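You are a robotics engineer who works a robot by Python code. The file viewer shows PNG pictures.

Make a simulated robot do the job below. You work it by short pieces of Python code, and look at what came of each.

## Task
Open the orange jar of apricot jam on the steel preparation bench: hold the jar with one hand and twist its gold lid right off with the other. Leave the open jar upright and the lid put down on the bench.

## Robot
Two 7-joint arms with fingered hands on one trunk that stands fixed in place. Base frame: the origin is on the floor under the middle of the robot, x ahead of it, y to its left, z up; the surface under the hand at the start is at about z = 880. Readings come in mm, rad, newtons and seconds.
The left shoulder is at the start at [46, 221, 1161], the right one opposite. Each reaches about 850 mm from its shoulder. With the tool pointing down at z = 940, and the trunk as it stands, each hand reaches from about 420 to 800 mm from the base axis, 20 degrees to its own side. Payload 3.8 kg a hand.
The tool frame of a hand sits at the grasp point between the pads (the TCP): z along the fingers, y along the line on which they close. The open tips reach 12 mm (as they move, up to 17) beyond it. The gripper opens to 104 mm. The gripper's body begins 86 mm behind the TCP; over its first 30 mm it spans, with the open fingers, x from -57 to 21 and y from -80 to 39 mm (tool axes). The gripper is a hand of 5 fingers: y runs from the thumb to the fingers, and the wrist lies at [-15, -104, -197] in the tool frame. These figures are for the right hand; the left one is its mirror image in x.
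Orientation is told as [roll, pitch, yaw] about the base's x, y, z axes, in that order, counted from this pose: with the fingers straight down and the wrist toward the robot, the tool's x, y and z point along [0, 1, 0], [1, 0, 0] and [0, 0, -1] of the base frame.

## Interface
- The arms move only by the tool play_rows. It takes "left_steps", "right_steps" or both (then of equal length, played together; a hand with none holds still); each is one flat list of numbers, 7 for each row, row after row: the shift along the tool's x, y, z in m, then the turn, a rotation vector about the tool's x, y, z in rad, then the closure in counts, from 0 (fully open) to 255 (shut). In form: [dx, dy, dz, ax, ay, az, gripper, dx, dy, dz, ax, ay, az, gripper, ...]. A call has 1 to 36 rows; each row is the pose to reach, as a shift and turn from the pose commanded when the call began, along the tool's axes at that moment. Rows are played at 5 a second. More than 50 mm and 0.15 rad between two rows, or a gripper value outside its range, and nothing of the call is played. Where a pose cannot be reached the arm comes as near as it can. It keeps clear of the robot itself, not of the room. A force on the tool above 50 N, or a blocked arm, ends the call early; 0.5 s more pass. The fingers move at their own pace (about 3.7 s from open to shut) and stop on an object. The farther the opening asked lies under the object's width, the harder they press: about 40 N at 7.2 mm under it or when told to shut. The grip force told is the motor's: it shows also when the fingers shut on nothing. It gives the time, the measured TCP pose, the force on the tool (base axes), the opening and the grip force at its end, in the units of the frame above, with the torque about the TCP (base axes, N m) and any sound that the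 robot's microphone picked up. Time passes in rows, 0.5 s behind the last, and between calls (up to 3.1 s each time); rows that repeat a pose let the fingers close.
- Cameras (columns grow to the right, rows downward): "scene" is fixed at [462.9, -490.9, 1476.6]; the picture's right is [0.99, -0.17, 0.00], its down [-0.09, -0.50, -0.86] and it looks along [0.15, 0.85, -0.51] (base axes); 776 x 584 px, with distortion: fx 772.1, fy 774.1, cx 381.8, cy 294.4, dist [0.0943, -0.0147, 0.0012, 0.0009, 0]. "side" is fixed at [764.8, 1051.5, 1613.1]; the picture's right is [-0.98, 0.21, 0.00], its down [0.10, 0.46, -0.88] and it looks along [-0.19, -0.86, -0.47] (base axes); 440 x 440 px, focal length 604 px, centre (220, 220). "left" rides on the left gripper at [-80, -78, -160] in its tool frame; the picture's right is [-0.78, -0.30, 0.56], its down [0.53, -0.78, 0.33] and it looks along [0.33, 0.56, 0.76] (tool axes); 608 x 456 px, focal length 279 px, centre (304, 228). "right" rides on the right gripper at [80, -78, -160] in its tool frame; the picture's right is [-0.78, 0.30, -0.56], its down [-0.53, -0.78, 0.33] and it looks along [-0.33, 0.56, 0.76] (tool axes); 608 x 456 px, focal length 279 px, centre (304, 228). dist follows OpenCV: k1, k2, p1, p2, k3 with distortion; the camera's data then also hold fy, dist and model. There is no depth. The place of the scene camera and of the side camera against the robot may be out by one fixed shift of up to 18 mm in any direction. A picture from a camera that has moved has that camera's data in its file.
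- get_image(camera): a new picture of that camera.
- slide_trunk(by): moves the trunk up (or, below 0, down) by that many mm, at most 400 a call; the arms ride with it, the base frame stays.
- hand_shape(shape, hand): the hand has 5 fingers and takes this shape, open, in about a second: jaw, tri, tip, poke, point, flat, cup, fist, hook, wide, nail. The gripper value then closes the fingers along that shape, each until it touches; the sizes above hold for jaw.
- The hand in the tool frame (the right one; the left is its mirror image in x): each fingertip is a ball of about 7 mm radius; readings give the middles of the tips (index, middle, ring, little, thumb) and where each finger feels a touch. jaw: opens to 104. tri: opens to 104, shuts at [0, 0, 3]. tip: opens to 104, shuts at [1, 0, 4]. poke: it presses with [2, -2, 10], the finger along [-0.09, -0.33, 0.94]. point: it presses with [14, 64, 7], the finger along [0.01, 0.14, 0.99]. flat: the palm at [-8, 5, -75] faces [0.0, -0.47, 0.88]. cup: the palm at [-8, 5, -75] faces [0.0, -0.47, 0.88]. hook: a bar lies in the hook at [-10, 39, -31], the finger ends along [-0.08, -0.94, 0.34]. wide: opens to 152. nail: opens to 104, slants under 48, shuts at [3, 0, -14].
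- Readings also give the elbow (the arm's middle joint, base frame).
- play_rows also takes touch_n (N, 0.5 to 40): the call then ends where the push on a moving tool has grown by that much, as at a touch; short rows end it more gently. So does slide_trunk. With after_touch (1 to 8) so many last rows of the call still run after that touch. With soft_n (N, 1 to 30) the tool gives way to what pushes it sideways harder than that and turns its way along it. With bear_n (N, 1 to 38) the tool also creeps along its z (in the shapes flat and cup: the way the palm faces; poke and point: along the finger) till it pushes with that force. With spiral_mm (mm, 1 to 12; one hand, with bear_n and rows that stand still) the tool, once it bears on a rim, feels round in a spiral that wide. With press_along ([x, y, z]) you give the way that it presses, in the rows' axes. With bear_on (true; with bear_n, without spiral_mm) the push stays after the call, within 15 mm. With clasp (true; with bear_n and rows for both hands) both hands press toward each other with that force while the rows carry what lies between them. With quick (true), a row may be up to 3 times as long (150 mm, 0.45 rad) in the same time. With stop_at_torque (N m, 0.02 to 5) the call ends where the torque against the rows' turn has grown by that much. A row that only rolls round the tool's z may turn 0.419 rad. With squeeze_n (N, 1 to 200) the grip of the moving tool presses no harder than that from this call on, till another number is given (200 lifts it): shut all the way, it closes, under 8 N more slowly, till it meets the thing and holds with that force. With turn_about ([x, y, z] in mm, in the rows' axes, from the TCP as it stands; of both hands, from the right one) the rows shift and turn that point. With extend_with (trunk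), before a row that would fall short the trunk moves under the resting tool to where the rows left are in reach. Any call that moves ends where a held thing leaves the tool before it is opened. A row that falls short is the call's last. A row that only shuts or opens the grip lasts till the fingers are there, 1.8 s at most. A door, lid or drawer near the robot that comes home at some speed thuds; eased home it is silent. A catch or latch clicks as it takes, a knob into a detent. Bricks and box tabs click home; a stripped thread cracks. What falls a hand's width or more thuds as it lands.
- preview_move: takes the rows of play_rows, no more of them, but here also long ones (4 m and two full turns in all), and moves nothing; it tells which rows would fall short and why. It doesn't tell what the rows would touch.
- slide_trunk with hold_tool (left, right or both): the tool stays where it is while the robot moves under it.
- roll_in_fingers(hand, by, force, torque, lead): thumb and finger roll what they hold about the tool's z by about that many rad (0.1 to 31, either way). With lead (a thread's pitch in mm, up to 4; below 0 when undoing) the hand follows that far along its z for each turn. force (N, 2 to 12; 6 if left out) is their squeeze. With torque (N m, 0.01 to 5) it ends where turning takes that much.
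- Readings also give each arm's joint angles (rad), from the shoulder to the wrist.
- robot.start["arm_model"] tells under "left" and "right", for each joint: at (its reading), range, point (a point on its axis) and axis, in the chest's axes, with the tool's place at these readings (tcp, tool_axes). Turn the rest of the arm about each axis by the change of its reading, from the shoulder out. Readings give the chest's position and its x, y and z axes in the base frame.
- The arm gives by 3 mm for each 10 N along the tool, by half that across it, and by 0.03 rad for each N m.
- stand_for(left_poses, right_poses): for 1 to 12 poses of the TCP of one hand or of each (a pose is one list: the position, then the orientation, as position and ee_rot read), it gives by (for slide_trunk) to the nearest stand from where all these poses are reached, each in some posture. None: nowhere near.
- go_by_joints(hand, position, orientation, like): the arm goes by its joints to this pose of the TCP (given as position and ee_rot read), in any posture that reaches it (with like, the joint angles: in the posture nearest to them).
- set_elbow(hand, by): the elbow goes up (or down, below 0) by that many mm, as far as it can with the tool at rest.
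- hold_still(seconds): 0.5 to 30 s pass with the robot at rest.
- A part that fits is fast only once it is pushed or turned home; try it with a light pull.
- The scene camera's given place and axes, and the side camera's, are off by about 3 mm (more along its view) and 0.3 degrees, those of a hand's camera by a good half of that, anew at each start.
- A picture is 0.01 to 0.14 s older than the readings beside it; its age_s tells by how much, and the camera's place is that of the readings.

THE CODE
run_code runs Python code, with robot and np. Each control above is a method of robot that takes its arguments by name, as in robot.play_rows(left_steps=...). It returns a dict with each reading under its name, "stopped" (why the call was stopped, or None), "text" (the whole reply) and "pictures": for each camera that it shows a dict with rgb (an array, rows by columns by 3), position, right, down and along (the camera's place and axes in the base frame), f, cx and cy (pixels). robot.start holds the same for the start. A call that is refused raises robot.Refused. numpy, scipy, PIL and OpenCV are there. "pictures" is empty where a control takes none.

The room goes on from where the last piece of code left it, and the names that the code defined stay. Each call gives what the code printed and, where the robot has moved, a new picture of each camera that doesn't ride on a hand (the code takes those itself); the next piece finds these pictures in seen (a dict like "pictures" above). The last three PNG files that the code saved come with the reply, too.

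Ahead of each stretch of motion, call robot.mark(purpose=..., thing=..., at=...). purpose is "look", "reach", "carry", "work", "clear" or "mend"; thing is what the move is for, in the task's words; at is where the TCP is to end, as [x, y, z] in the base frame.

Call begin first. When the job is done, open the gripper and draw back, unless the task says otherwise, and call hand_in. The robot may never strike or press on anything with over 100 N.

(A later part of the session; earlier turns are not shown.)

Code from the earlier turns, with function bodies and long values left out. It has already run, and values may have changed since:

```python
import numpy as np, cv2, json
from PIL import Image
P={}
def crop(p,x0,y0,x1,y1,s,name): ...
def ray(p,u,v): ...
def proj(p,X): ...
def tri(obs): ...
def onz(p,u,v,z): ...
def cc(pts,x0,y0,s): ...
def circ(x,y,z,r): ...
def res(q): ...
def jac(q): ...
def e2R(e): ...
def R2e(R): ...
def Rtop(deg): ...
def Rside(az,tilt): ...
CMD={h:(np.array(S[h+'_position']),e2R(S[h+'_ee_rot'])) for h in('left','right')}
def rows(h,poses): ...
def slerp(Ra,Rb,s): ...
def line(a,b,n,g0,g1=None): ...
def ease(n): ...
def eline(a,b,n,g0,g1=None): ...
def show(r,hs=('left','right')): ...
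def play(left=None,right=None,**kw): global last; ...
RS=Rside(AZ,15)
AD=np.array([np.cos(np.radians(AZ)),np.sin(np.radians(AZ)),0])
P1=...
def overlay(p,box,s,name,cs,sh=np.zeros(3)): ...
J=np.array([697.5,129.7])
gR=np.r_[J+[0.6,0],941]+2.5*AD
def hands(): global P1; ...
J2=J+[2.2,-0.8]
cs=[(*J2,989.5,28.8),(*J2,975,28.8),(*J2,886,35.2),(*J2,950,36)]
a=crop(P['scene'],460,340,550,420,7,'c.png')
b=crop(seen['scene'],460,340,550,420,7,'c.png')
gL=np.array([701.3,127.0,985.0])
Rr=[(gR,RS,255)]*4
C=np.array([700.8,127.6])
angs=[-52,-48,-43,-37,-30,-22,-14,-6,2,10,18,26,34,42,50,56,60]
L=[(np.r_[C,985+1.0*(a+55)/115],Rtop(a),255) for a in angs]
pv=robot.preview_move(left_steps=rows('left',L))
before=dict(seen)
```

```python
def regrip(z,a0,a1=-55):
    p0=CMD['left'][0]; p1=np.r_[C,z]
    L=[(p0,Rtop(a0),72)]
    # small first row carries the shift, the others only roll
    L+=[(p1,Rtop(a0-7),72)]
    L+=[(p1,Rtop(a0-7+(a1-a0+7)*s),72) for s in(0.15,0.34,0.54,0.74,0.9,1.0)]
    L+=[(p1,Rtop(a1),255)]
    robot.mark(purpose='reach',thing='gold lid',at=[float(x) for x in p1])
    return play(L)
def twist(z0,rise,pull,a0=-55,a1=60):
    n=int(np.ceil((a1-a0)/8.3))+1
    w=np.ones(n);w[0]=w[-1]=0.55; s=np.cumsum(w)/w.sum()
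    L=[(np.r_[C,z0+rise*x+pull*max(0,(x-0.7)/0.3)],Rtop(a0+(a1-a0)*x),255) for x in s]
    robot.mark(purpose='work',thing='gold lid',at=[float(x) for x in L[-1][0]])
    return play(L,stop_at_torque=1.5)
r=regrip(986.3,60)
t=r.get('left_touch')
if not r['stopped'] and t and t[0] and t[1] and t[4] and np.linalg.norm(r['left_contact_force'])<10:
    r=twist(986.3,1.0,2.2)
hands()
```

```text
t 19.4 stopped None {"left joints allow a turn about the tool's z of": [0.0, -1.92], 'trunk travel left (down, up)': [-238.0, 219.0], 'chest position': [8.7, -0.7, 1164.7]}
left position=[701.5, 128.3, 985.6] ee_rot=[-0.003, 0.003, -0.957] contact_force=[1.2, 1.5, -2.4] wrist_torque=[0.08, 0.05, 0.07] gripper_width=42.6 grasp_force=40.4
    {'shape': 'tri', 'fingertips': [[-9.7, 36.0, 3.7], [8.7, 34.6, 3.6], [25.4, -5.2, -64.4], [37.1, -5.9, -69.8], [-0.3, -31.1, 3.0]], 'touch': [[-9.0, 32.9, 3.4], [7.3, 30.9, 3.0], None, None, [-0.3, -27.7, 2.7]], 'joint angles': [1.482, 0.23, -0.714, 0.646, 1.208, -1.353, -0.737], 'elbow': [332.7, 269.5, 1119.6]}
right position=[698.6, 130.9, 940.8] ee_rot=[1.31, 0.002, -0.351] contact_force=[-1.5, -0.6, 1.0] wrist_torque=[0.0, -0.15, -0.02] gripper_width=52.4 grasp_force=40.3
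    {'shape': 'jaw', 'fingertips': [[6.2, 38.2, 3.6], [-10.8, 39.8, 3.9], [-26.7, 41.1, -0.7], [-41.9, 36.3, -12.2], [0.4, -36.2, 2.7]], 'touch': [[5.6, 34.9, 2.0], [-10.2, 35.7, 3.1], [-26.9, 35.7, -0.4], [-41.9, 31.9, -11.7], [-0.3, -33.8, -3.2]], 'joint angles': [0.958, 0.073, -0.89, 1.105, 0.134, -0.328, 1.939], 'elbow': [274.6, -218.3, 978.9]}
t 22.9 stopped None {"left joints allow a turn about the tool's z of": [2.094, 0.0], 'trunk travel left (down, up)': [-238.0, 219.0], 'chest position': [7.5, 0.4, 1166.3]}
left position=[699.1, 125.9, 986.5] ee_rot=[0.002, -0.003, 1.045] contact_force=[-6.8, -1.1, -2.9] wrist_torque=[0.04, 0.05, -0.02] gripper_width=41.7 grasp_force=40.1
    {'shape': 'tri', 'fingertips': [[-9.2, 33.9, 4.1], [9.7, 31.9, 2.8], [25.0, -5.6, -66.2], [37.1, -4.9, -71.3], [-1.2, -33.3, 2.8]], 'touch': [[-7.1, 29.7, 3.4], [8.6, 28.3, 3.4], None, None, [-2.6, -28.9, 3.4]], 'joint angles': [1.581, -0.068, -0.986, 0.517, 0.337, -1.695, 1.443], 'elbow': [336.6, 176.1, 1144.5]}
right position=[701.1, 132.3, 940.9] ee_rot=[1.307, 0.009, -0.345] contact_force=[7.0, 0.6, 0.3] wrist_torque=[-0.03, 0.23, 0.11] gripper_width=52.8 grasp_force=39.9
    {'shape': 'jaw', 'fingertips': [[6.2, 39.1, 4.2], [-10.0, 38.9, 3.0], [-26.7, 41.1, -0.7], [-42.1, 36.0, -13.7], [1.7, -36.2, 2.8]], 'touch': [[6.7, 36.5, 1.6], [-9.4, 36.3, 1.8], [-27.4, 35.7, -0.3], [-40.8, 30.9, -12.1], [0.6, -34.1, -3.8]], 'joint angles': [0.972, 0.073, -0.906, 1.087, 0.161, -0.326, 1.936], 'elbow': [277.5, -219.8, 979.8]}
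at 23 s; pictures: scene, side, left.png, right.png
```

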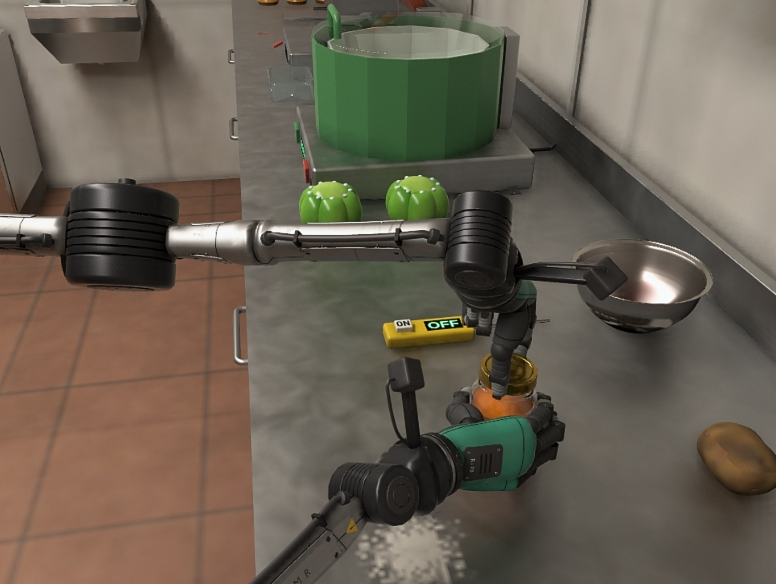

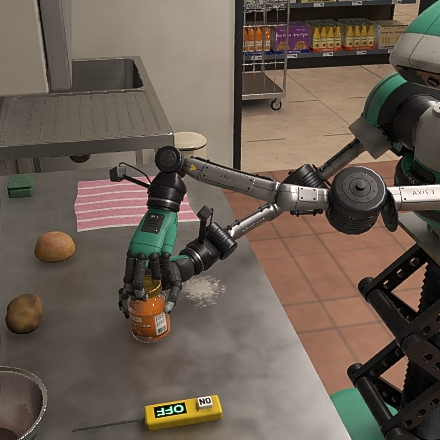

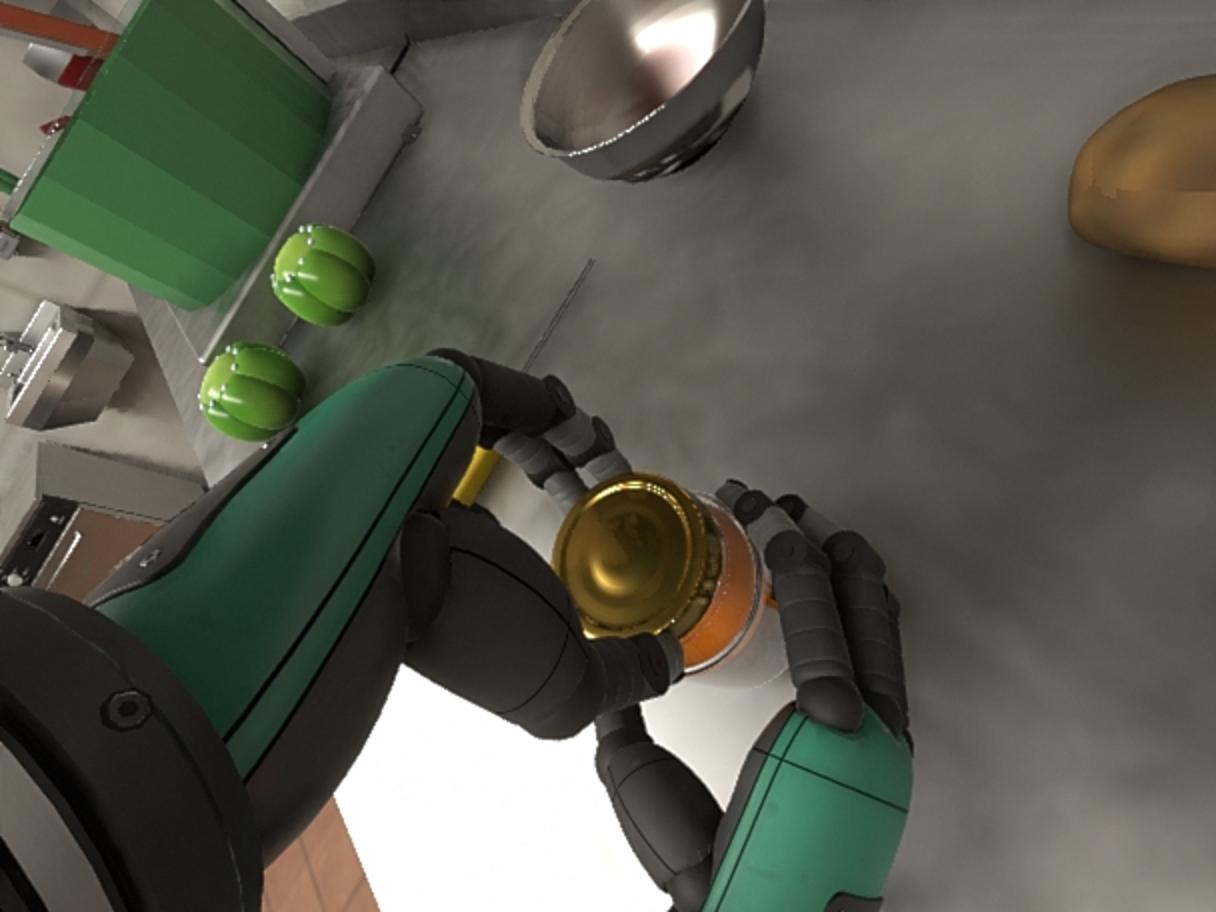

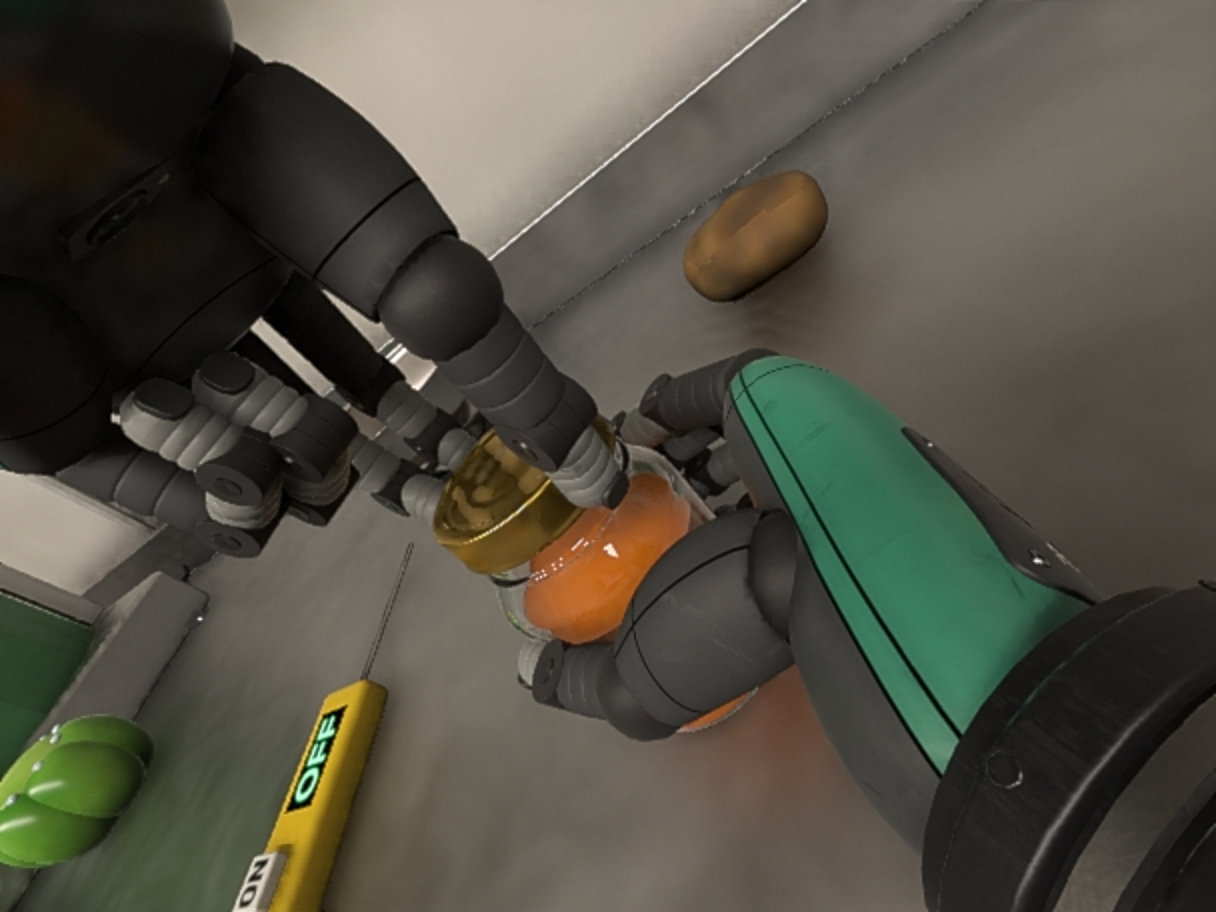

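```python
C=np.array([702.2,126.5])
def regrip(z,a0,a1=-55):
    p1=np.r_[C,z]
    L=[(p1,Rtop(a0),150),(p1,Rtop(a0),72)]
    L+=[(p1,Rtop(a0+(a1-a0)*s),72) for s in(0.08,0.23,0.41,0.59,0.77,0.92,1.0)]
    L+=[(p1,Rtop(a1),255)]
    pv=robot.preview_move(left_steps=rows('left',L)); assert 'every row is in reach' in pv['text'],pv['text']
    robot.mark(purpose='reach',thing='gold lid',at=[float(x) for x in p1])
    return play(L)
r=regrip(987.5,60)
t=r.get('left_touch')
if not r['stopped'] and t and t[0] and t[1] and t[4] and np.linalg.norm(r['left_contact_force'])<10:
    r=twist(987.5,1.2,2.8)
hands()
now=robot.get_image(camera='side')['pictures']['side']
Image.fromarray(np.hstack([crop(p,110,260,190,355,7,'c.png') for p in(P['side'],now)])).save('c.png')
```

```text
t 27.5 stopped None {"left joints allow a turn about the tool's z of": [0.0, -1.92], 'trunk travel left (down, up)': [-238.0, 219.0], 'chest position': [7.3, 0.5, 1166.2]}
left position=[701.9, 127.0, 988.0] ee_rot=[-0.004, 0.004, -0.958] contact_force=[0.3, 0.3, 0.1] wrist_torque=[0.07, 0.07, 0.06] gripper_width=42.8 grasp_force=40.4
    {'shape': 'tri', 'fingertips': [[-9.2, 33.9, 4.1], [9.3, 31.6, 3.8], [25.0, -6.8, -59.8], [36.2, -8.2, -65.7], [-1.0, -34.2, 2.4]], 'touch': [[-8.7, 30.3, 3.9], [7.0, 29.0, 3.4], None, None, [0.2, -29.5, 2.6]], 'joint angles': [1.52, 0.237, -0.815, 0.609, 1.302, -1.323, -0.74], 'elbow': [335.7, 270.1, 1127.0]}
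right position=[700.0, 132.1, 941.2] ee_rot=[1.308, 0.0, -0.348] contact_force=[-0.1, 0.3, 0.3] wrist_torque=[-0.09, -0.12, -0.03] gripper_width=52.8 grasp_force=40.2
    {'shape': 'jaw', 'fingertips': [[6.0, 37.9, 3.6], [-10.0, 38.9, 3.0], [-26.7, 41.1, -0.7], [-42.1, 36.0, -13.7], [1.4, -36.5, 3.0]], 'touch': [[6.2, 35.3, 1.2], [-10.5, 35.1, 2.2], [-25.5, 36.4, -0.4], [-41.9, 31.7, -11.7], [-0.1, -34.3, -3.9]], 'joint angles': [0.96, 0.07, -0.892, 1.096, 0.138, -0.325, 1.937], 'elbow': [274.5, -216.8, 978.1]}
t 30.9 stopped None {"left joints allow a turn about the tool's z of": [2.094, 0.0], 'trunk travel left (down, up)': [-238.0, 219.0], 'chest position': [7.5, -1.0, 1166.6]}
left position=[702.1, 125.2, 991.6] ee_rot=[-0.005, 0.004, 1.047] contact_force=[-6.6, -0.7, -0.7] wrist_torque=[0.0, 0.08, -0.01] gripper_width=40.6 grasp_force=39.5
    {'shape': 'tri', 'fingertips': [[-9.7, 32.9, 4.5], [10.8, 30.9, 3.8], [24.6, -3.9, -66.3], [37.0, -5.1, -70.0], [0.0, -35.0, 2.3]], 'touch': [[-6.9, 29.7, 3.9], [8.3, 28.3, 3.5], None, None, [-0.3, -31.1, 3.5]], 'joint angles': [1.618, -0.07, -1.07, 0.48, 0.436, -1.672, 1.452], 'elbow': [333.3, 172.7, 1152.2]}
right position=[701.5, 131.4, 941.1] ee_rot=[1.307, 0.01, -0.347] contact_force=[7.1, 1.2, -0.6] wrist_torque=[-0.01, 0.2, 0.09] gripper_width=52.8 grasp_force=40.0
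    {'shape': 'jaw', 'fingertips': [[5.3, 38.8, 4.0], [-11.0, 39.1, 3.0], [-27.4, 40.1, -1.1], [-41.8, 34.6, -12.1], [1.7, -35.7, 3.0]], 'touch': [[5.9, 35.1, 0.5], [-10.8, 34.4, 1.8], [-26.6, 35.5, 0.4], [-41.1, 31.2, -10.5], [2.1, -32.8, -3.7]], 'joint angles': [0.97, 0.072, -0.902, 1.087, 0.157, -0.326, 1.937], 'elbow': [276.2, -219.1, 979.8]}
at 31 s; pictures: scene, side, left.png, right.png, c.png
```

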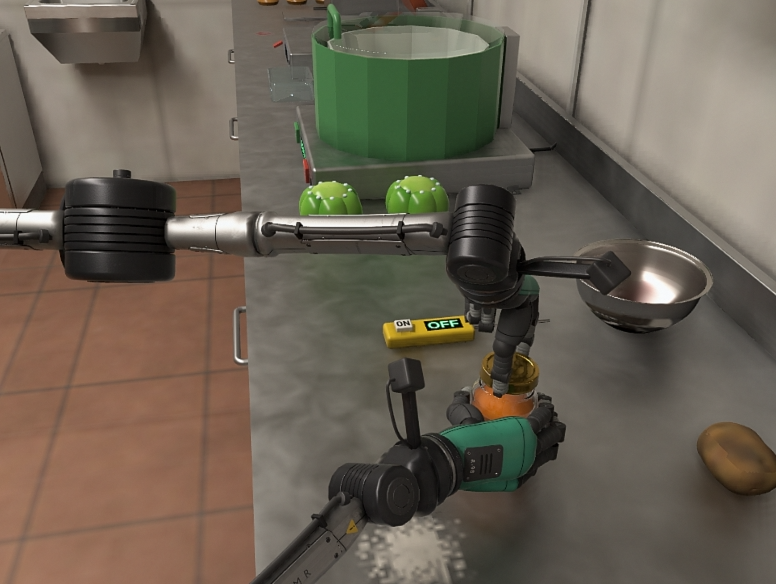

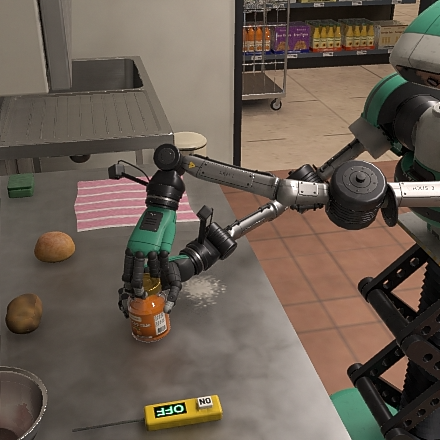

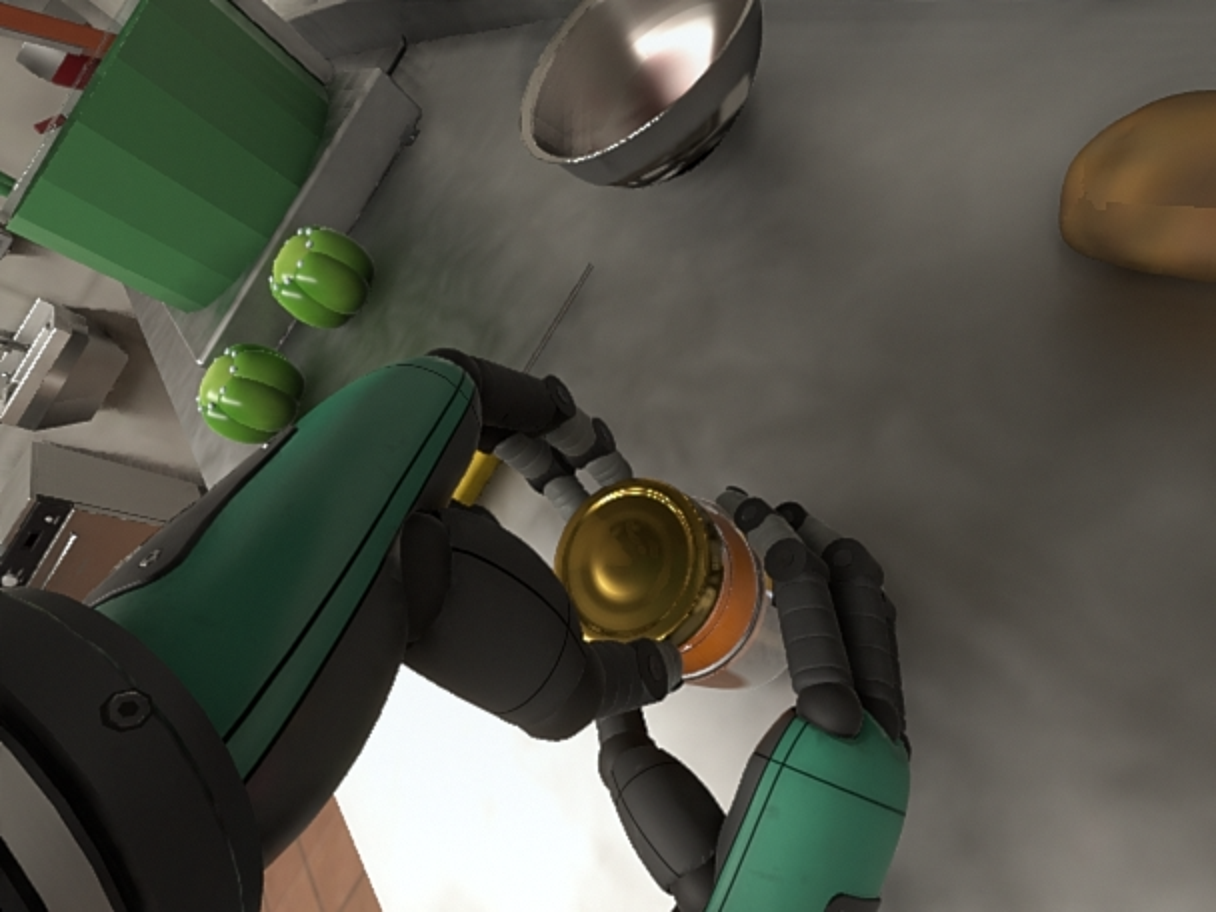

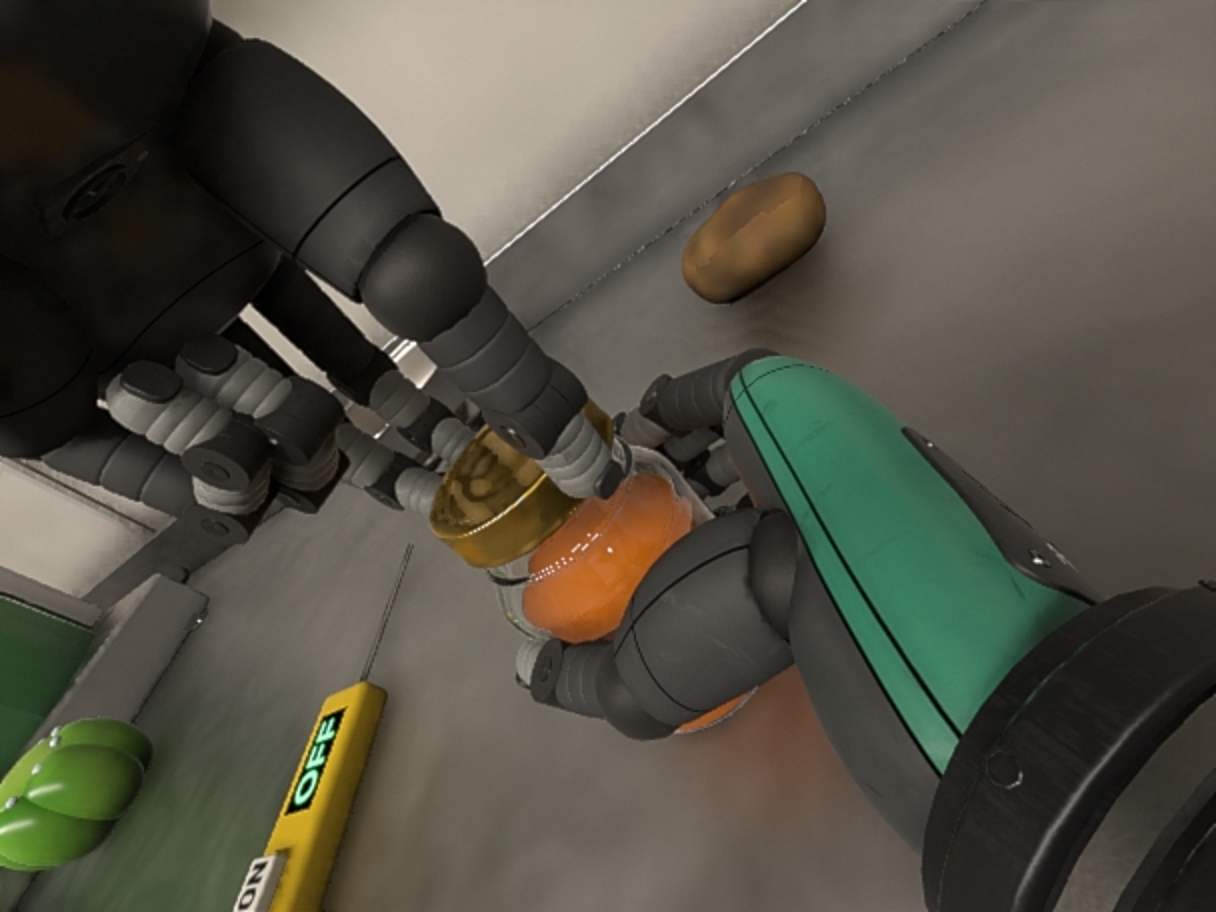

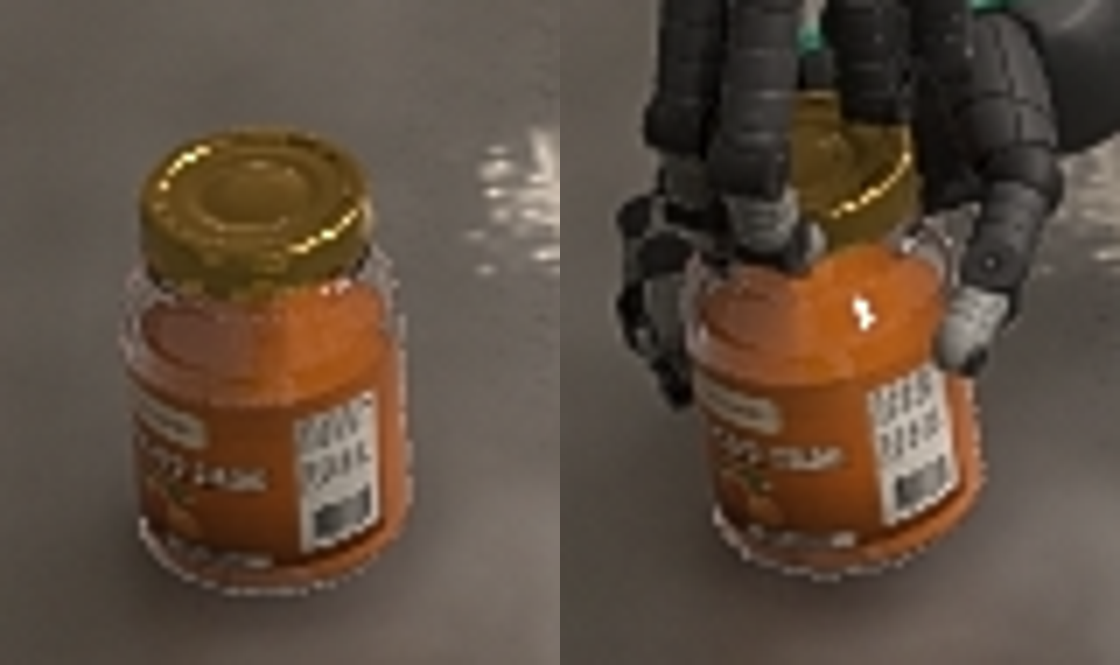

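```python
p0=CMD['left'][0].copy()
L=[(p0+[-min(2,d*0.7),0,d],Rtop(60),255) for d in(3,7,12,17,22)]
robot.mark(purpose='work',thing='gold lid',at=[float(x) for x in L[-1][0]])
r=play(L,touch_n=7); hands()
now=robot.get_image(camera='side')['pictures']['side']
Image.fromarray(np.hstack([crop(p,110,250,190,355,7,'c.png') for p in(P['side'],now)])).save('c.png')
```

```text
t 32.4 stopped None {"left joints allow a turn about the tool's z of": [2.094, 0.0], 'trunk travel left (down, up)': [-238.0, 219.0], 'chest position': [8.6, 0.0, 1164.8]}
left position=[699.8, 126.9, 1014.5] ee_rot=[0.0, 0.002, 1.051] contact_force=[0.8, 0.3, 0.1] wrist_torque=[0.01, 0.0, -0.01] gripper_width=40.0 grasp_force=40.4
    {'shape': 'tri', 'fingertips': [[-9.7, 32.9, 4.5], [7.4, 31.2, 3.8], [24.6, -3.9, -66.3], [37.0, -5.1, -70.0], [1.6, -35.7, 2.9]], 'touch': [[-8.8, 29.3, 3.9], [6.2, 27.9, 4.4], None, None, [2.0, -29.8, 2.5]], 'joint angles': [1.723, -0.042, -1.328, 0.485, 0.719, -1.674, 1.489], 'elbow': [338.0, 181.2, 1173.3]}
right position=[700.0, 132.8, 941.6] ee_rot=[1.311, 0.001, -0.348] contact_force=[0.3, -0.3, -0.3] wrist_torque=[-0.11, -0.08, 0.0] gripper_width=52.8 grasp_force=39.9
    {'shape': 'jaw', 'fingertips': [[5.5, 38.2, 4.0], [-11.0, 39.1, 3.0], [-27.4, 40.1, -1.1], [-41.8, 34.6, -12.1], [0.2, -35.9, 3.2]], 'touch': [[5.9, 35.4, 2.4], [-11.0, 34.9, 1.1], [-25.5, 35.7, 0.3], [-42.8, 31.6, -12.1], [0.8, -34.2, -3.6]], 'joint angles': [0.962, 0.072, -0.894, 1.098, 0.141, -0.325, 1.937], 'elbow': [277.5, -218.6, 978.3]}
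at 32 s; pictures: scene, side, left.png, right.png, c.png
```

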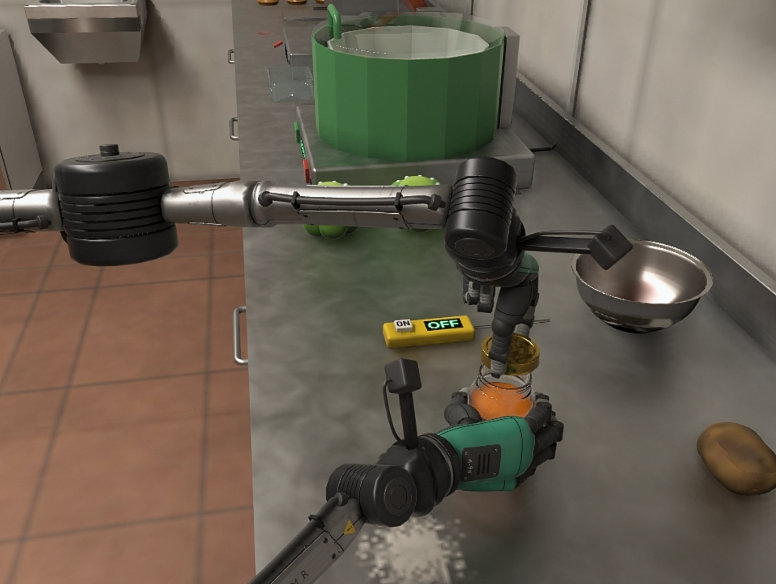

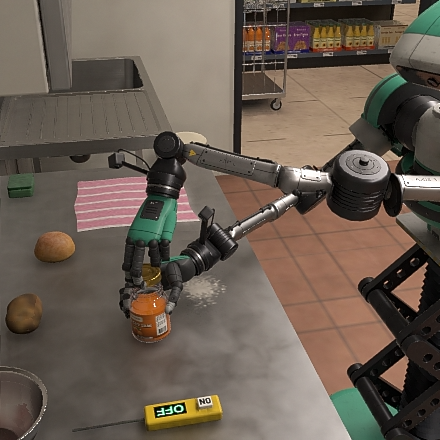

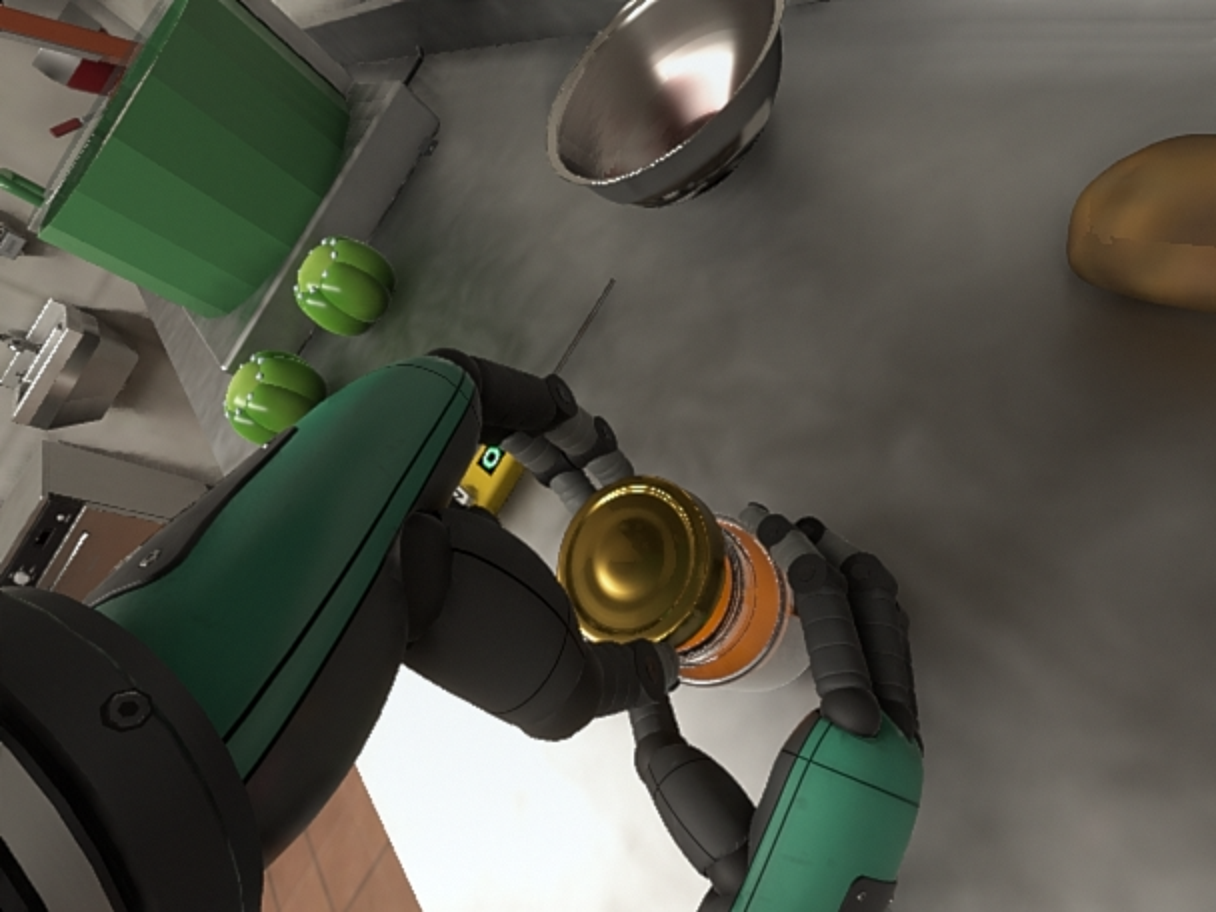

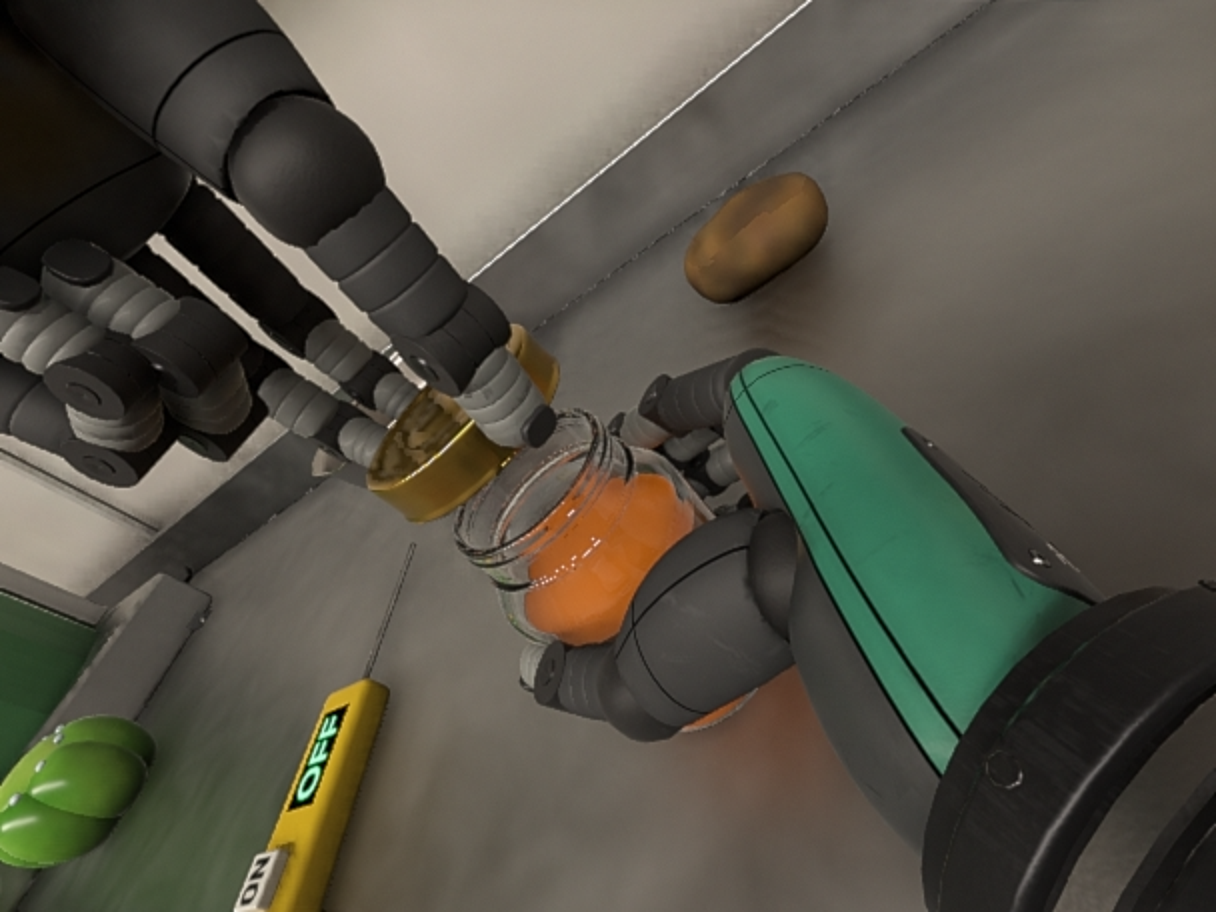

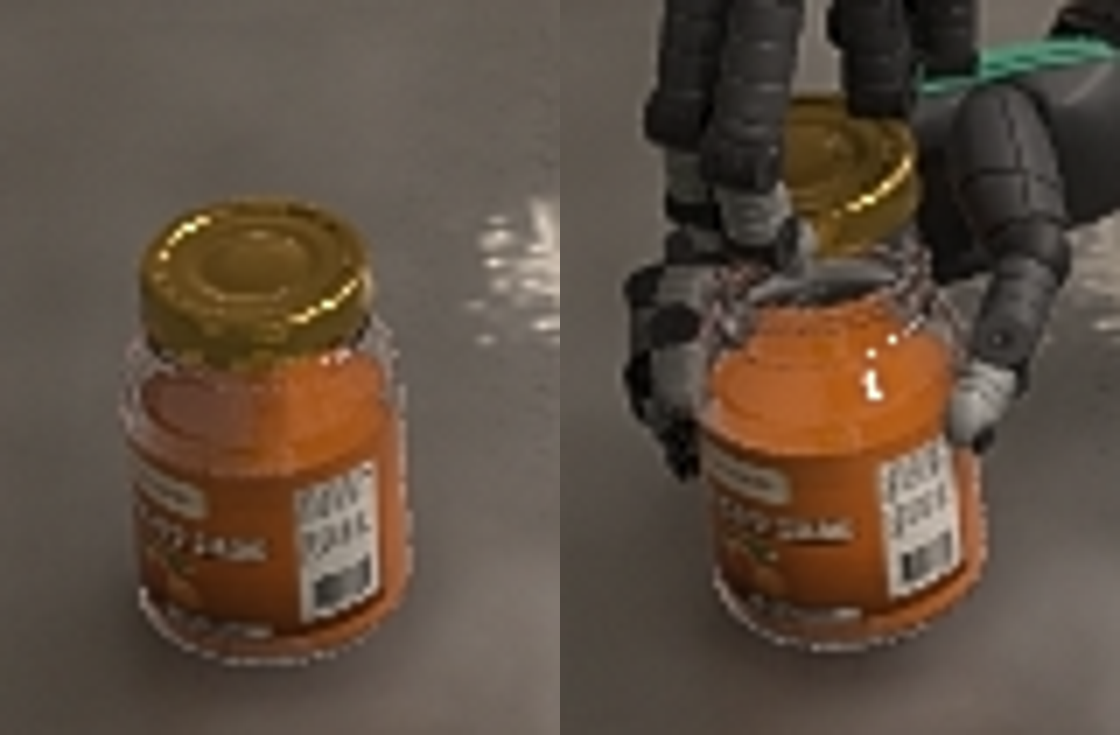

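```python
def bez(ps,s):
    ps=[np.array(p,float) for p in ps]
    while len(ps)>1: ps=[a+(b-a)*s for a,b in zip(ps,ps[1:])]
    return ps[0]
D=np.array([630,252.])
cp=[CMD['left'][0],(665,195,1026),(*D,1020),(*D,905)]
L=[(bez(cp,s),Rtop(60*(1-min(1,s/0.8))),255) for s in ease(13)]
pv=robot.preview_move(left_steps=rows('left',L)); assert 'every row is in reach' in pv['text'],pv['text']
robot.mark(purpose='carry',thing='gold lid',at=[630.,252.,892.])
r=play(L)
if not r['stopped']:
    r=play([(np.r_[D,z],Rtop(0),255) for z in(901,898,895,892,890,888,886,884)],touch_n=2.5)
hands()
now={c:robot.get_image(camera=c)['pictures'][c] for c in('side','scene')}
Image.fromarray(np.hstack([crop(now['side'],135,320,235,410,6,'c.png'),crop(now['scene'],365,320,485,428,5,'c.png')])).save('c.png')
```

```text
t 35.5 stopped None {"left joints allow a turn about the tool's z of": [1.571, -1.92], 'trunk travel left (down, up)': [-238.0, 219.0], 'chest position': [7.2, -0.1, 1164.6]}
left position=[630.1, 252.2, 905.0] ee_rot=[0.001, 0.001, -0.001] contact_force=[0.2, -0.4, -0.6] wrist_torque=[0.0, 0.02, 0.0] gripper_width=41.1 grasp_force=39.7
    {'shape': 'tri', 'fingertips': [[-9.8, 33.8, 3.3], [8.7, 30.8, 4.4], [24.6, -3.9, -66.3], [37.0, -5.1, -70.0], [0.2, -34.4, 3.1]], 'touch': [[-9.6, 30.6, 4.3], [7.7, 28.0, 3.0], None, None, [0.7, -29.5, 3.0]], 'joint angles': [1.356, 0.902, -1.269, 1.55, 0.96, -1.08, 0.709], 'elbow': [243.2, 436.3, 1100.1]}
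right position=[700.2, 132.5, 941.8] ee_rot=[1.309, 0.001, -0.348] contact_force=[-0.6, -0.6, -0.5] wrist_torque=[-0.03, -0.06, 0.01] gripper_width=52.8 grasp_force=39.9
    {'shape': 'jaw', 'fingertips': [[5.5, 38.2, 4.0], [-11.0, 39.1, 3.0], [-27.4, 40.1, -1.1], [-41.8, 34.6, -12.1], [0.2, -35.9, 3.2]], 'touch': [[5.5, 35.1, 2.1], [-10.8, 35.1, 2.3], [-25.2, 35.9, 0.0], [-41.0, 30.9, -11.5], [1.5, -33.9, -4.5]], 'joint angles': [0.962, 0.072, -0.894, 1.096, 0.141, -0.326, 1.937], 'elbow': [279.9, -219.1, 976.0]}
t 37.2 stopped stopped in row 6 (left hand): the force on the tool changed by as much as was asked; the commanded pose now lies on the row's line, as far along as the tool got {"left joints allow a turn about the tool's z of": [1.571, -1.92], 'trunk travel left (down, up)': [-238.0, 218.0], 'chest position': [7.1, -0.2, 1164.6], 'stopped in row 6 (left hand)': "the force on the tool changed by as much as was asked; the commanded pose now lies on the row's line, as far along as the tool got"}
left position=[630.7, 251.8, 894.0] ee_rot=[-0.001, -0.001, -0.003] contact_force=[0.7, 0.2, 0.7] wrist_torque=[0.0, 0.01, 0.01] gripper_width=41.1 grasp_force=39.9
    {'shape': 'tri', 'fingertips': [[-9.8, 33.8, 3.3], [8.7, 30.8, 4.4], [24.6, -3.9, -66.3], [37.0, -5.1, -70.0], [0.2, -34.4, 3.1]], 'touch': [[-9.3, 30.0, 3.9], [8.2, 28.3, 4.0], None, None, [0.7, -29.1, 2.8]], 'joint angles': [1.333, 0.897, -1.271, 1.543, 0.941, -1.058, 0.717], 'elbow': [238.5, 434.2, 1096.1]}
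right position=[700.1, 132.4, 941.9] ee_rot=[1.309, 0.001, -0.348] contact_force=[0.2, 0.0, 0.0] wrist_torque=[-0.06, -0.04, 0.0] gripper_width=52.8 grasp_force=39.9
    {'shape': 'jaw', 'fingertips': [[5.5, 38.2, 4.0], [-11.0, 39.1, 3.0], [-27.4, 40.1, -1.1], [-43.2, 35.4, -12.1], [0.2, -35.9, 3.2]], 'touch': [[5.9, 34.8, 1.8], [-10.7, 35.7, 2.3], [-25.5, 36.1, 0.0], [-42.4, 32.1, -10.5], [1.0, -33.9, -4.1]], 'joint angles': [0.962, 0.072, -0.894, 1.098, 0.141, -0.326, 1.936], 'elbow': [279.9, -219.1, 976.0]}
at 37 s; pictures: scene, side, left.png, right.png, c.png
```

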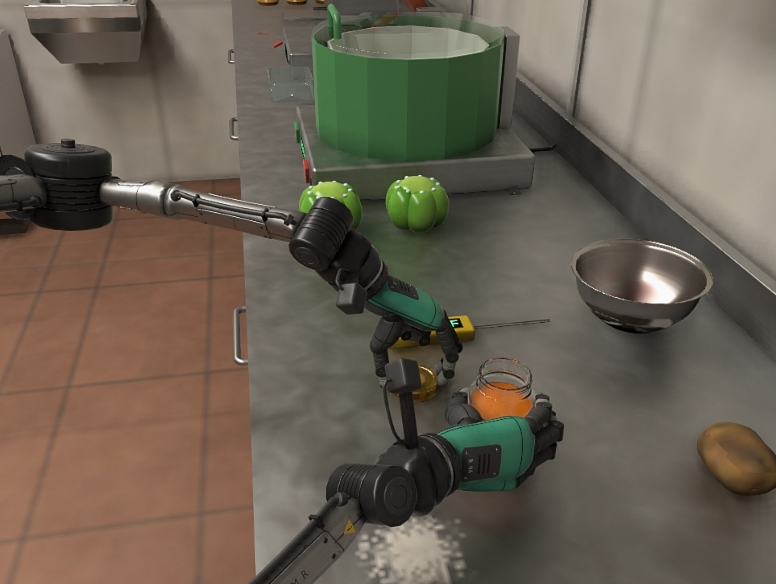

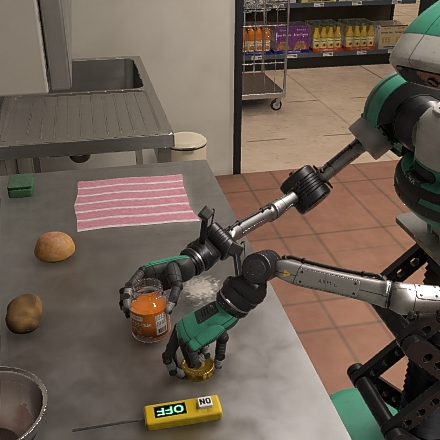

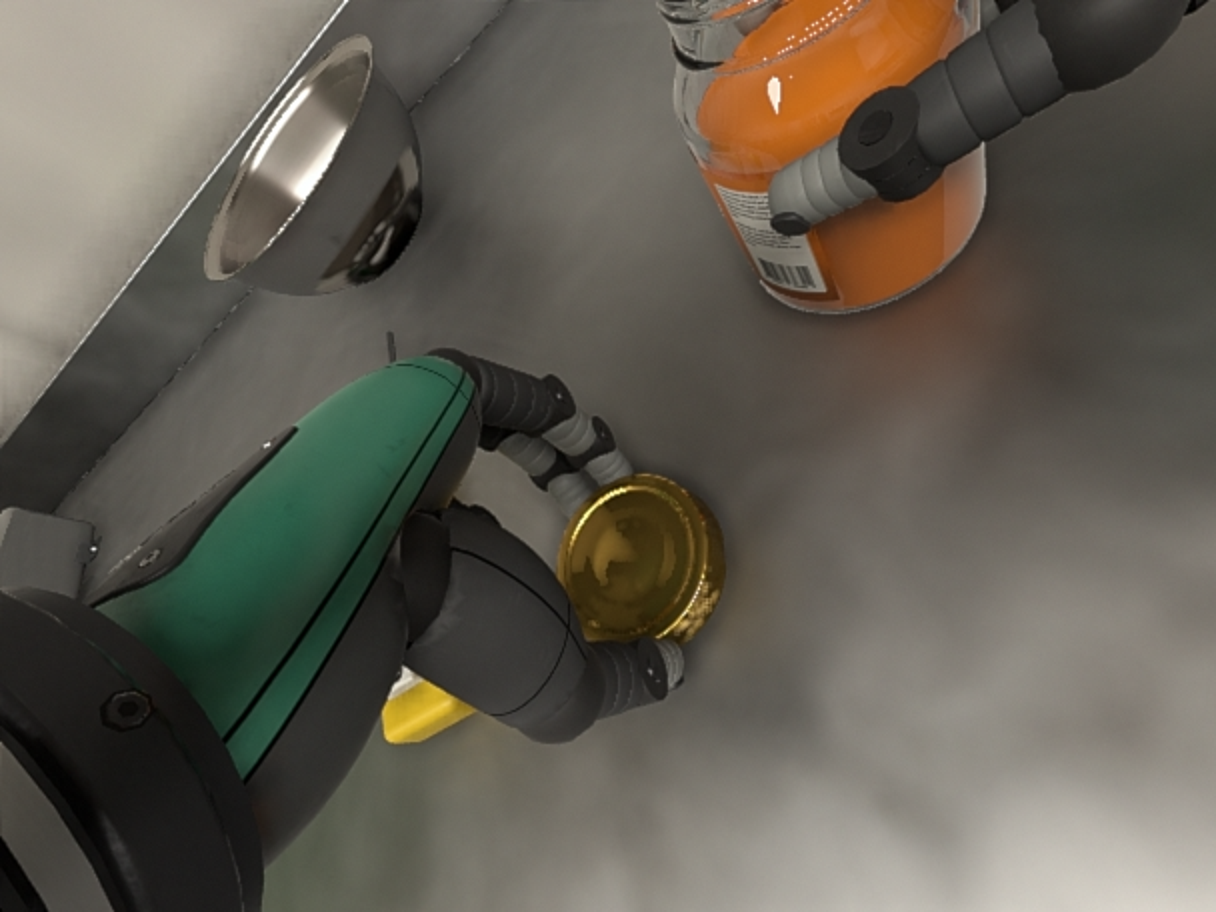

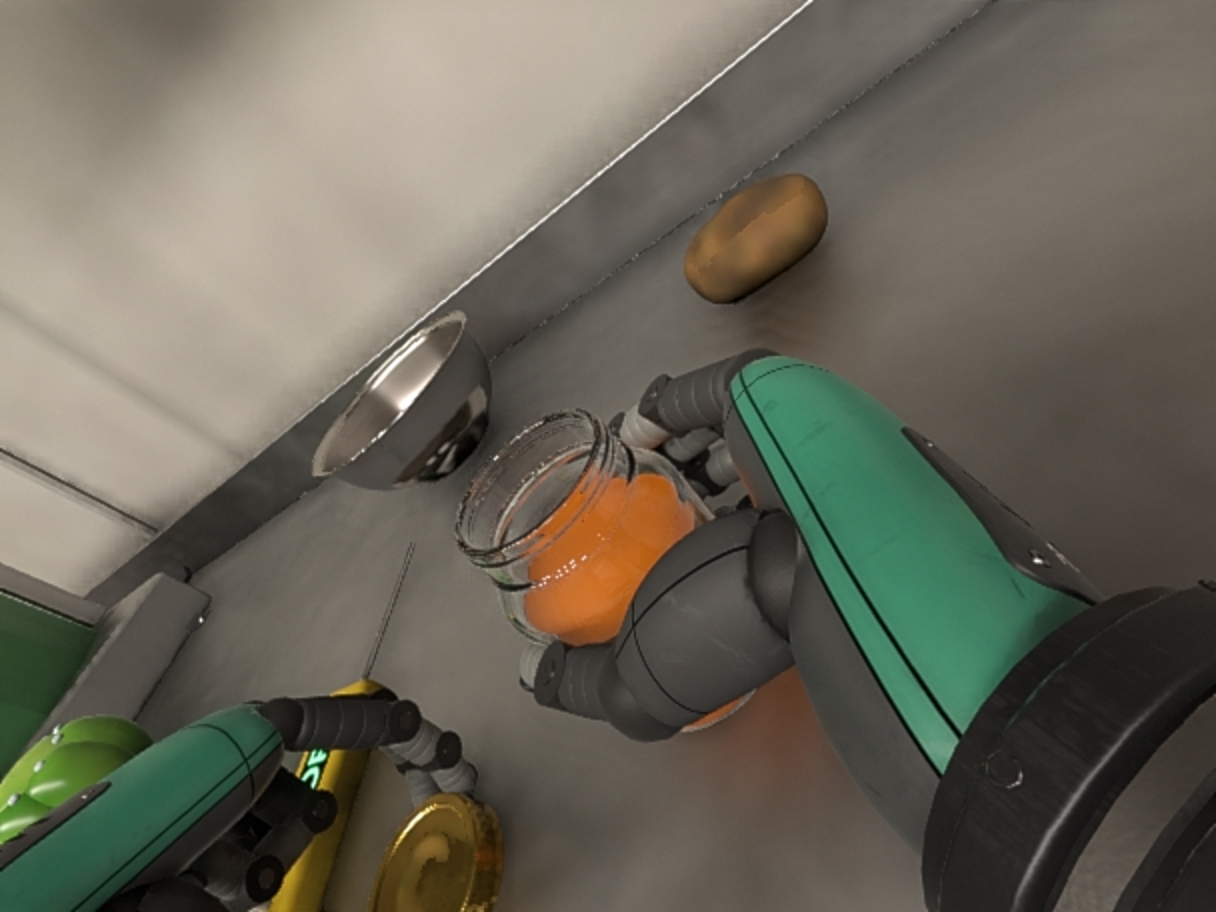

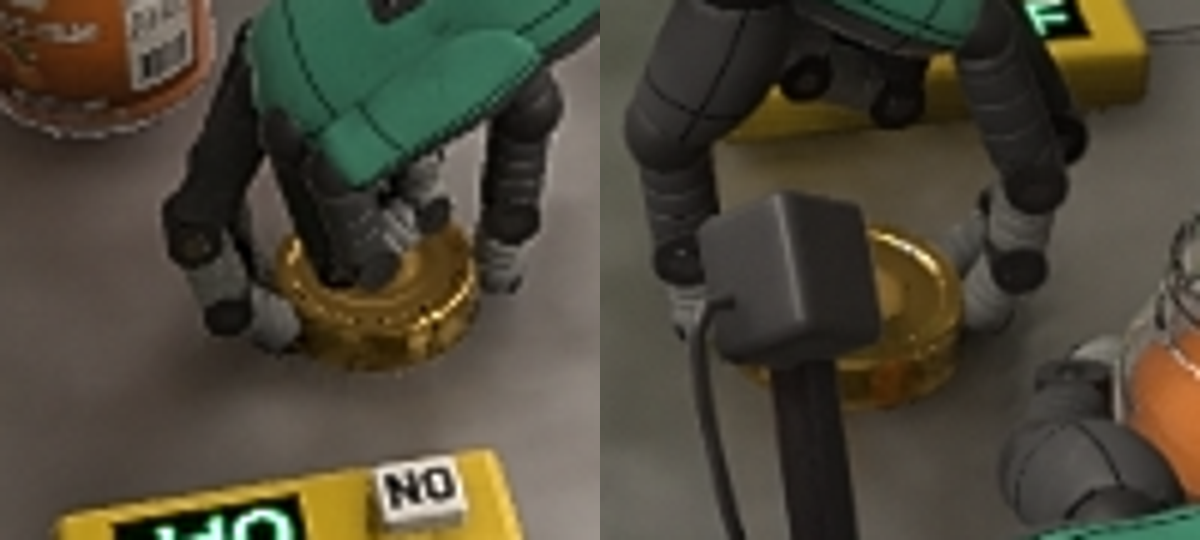

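```python
pl,Rl=CMD['left']; pr_,Rr_=CMD['right']
cl=[pl,pl+[0,0,70],pl+[-30,15,130],pl+[-90,50,170]]
cr=[pr_,pr_-80*AD+[0,0,8],pr_-140*AD+[-10,0,35],pr_-190*AD+[-60,0,110]]
ss=ease(11)
L=[(pl,Rl,60)]+[(bez(cl,s),Rl,60*(1-s)) for s in ss]
Rr=[(pr_,Rr_,12)]+[(bez(cr,s),Rr_,0) for s in ss]
pv=robot.preview_move(left_steps=rows('left',L),right_steps=rows('right',Rr)); assert 'every row is in reach' in pv['text'],pv['text']
robot.mark(purpose='clear',thing='open jar and gold lid',at=[float(x) for x in cr[-1]])
r=play(L,Rr); print(r['text'][-400:]); hands()
now={c:robot.get_image(camera=c)['pictures'][c] for c in('side','scene')}
Image.fromarray(np.hstack([crop(now['side'],110,265,240,400,4,'c.png'),crop(now['scene'],370,300,560,480,3,'c.png')])).save('c.png')
```

```text
t 41.6 stopped None {"left joints allow a turn about the tool's z of": [2.094, -2.443], "right joints allow a turn about the tool's z of": [2.094, -6.283], 'trunk travel left (down, up)': [-238.0, 218.0], 'chest position': [7.3, -0.1, 1164.2]}
left position=[539.6, 300.4, 1062.6] ee_rot=[0.001, -0.001, -0.001] contact_force=[0.5, -0.1, -0.1] wrist_torque=[-0.01, 0.03, 0.01] gripper_width=100.8 grasp_force=0.1
    {'shape': 'tri', 'fingertips': [[-7.9, 57.5, 2.5], [8.4, 59.1, 3.5], [25.1, -6.9, -55.2], [36.9, -7.9, -62.2], [-0.6, -60.2, 1.8]], 'joint angles': [1.524, 1.213, -1.077, 1.888, 1.229, -1.384, 0.639], 'elbow': [171.9, 486.3, 1153.0]}
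right position=[574.3, -43.9, 1048.6] ee_rot=[1.309, 0.003, -0.348] contact_force=[0.3, -1.1, 0.6] wrist_torque=[-0.01, 0.0, -0.01] gripper_width=102.5 grasp_force=0.1
    {'shape': 'jaw', 'fingertips': [[6.7, 56.7, 2.8], [-10.6, 59.6, 3.7], [-27.0, 58.7, 0.7], [-43.1, 57.3, -18.7], [-0.7, -59.2, 2.0]], 'joint angles': [0.784, 0.845, -0.757, 2.059, 0.463, -0.597, 2.025], 'elbow': [190.4, -425.3, 1007.4]}
ht_joint angles: [0.784, 0.845, -0.757, 2.059, 0.463, -0.597, 2.025]
right_elbow: [190.4, -425.3, 1007.4]
left joints allow a turn about the tool's z of: [2.094, -2.443]
right joints allow a turn about the tool's z of: [2.094, -6.283]
trunk travel left (down, up): [-238.0, 218.0]
chest position: [7.3, -0.1, 1164.2]
chest axes: [[0.9919, 0.0, -0.1269], [0.0, 1.0, -0.0001], [0.1269, 0.0001, 0.9919]]
at 42 s; pictures: scene, side, left.png, right.png, c.png
```

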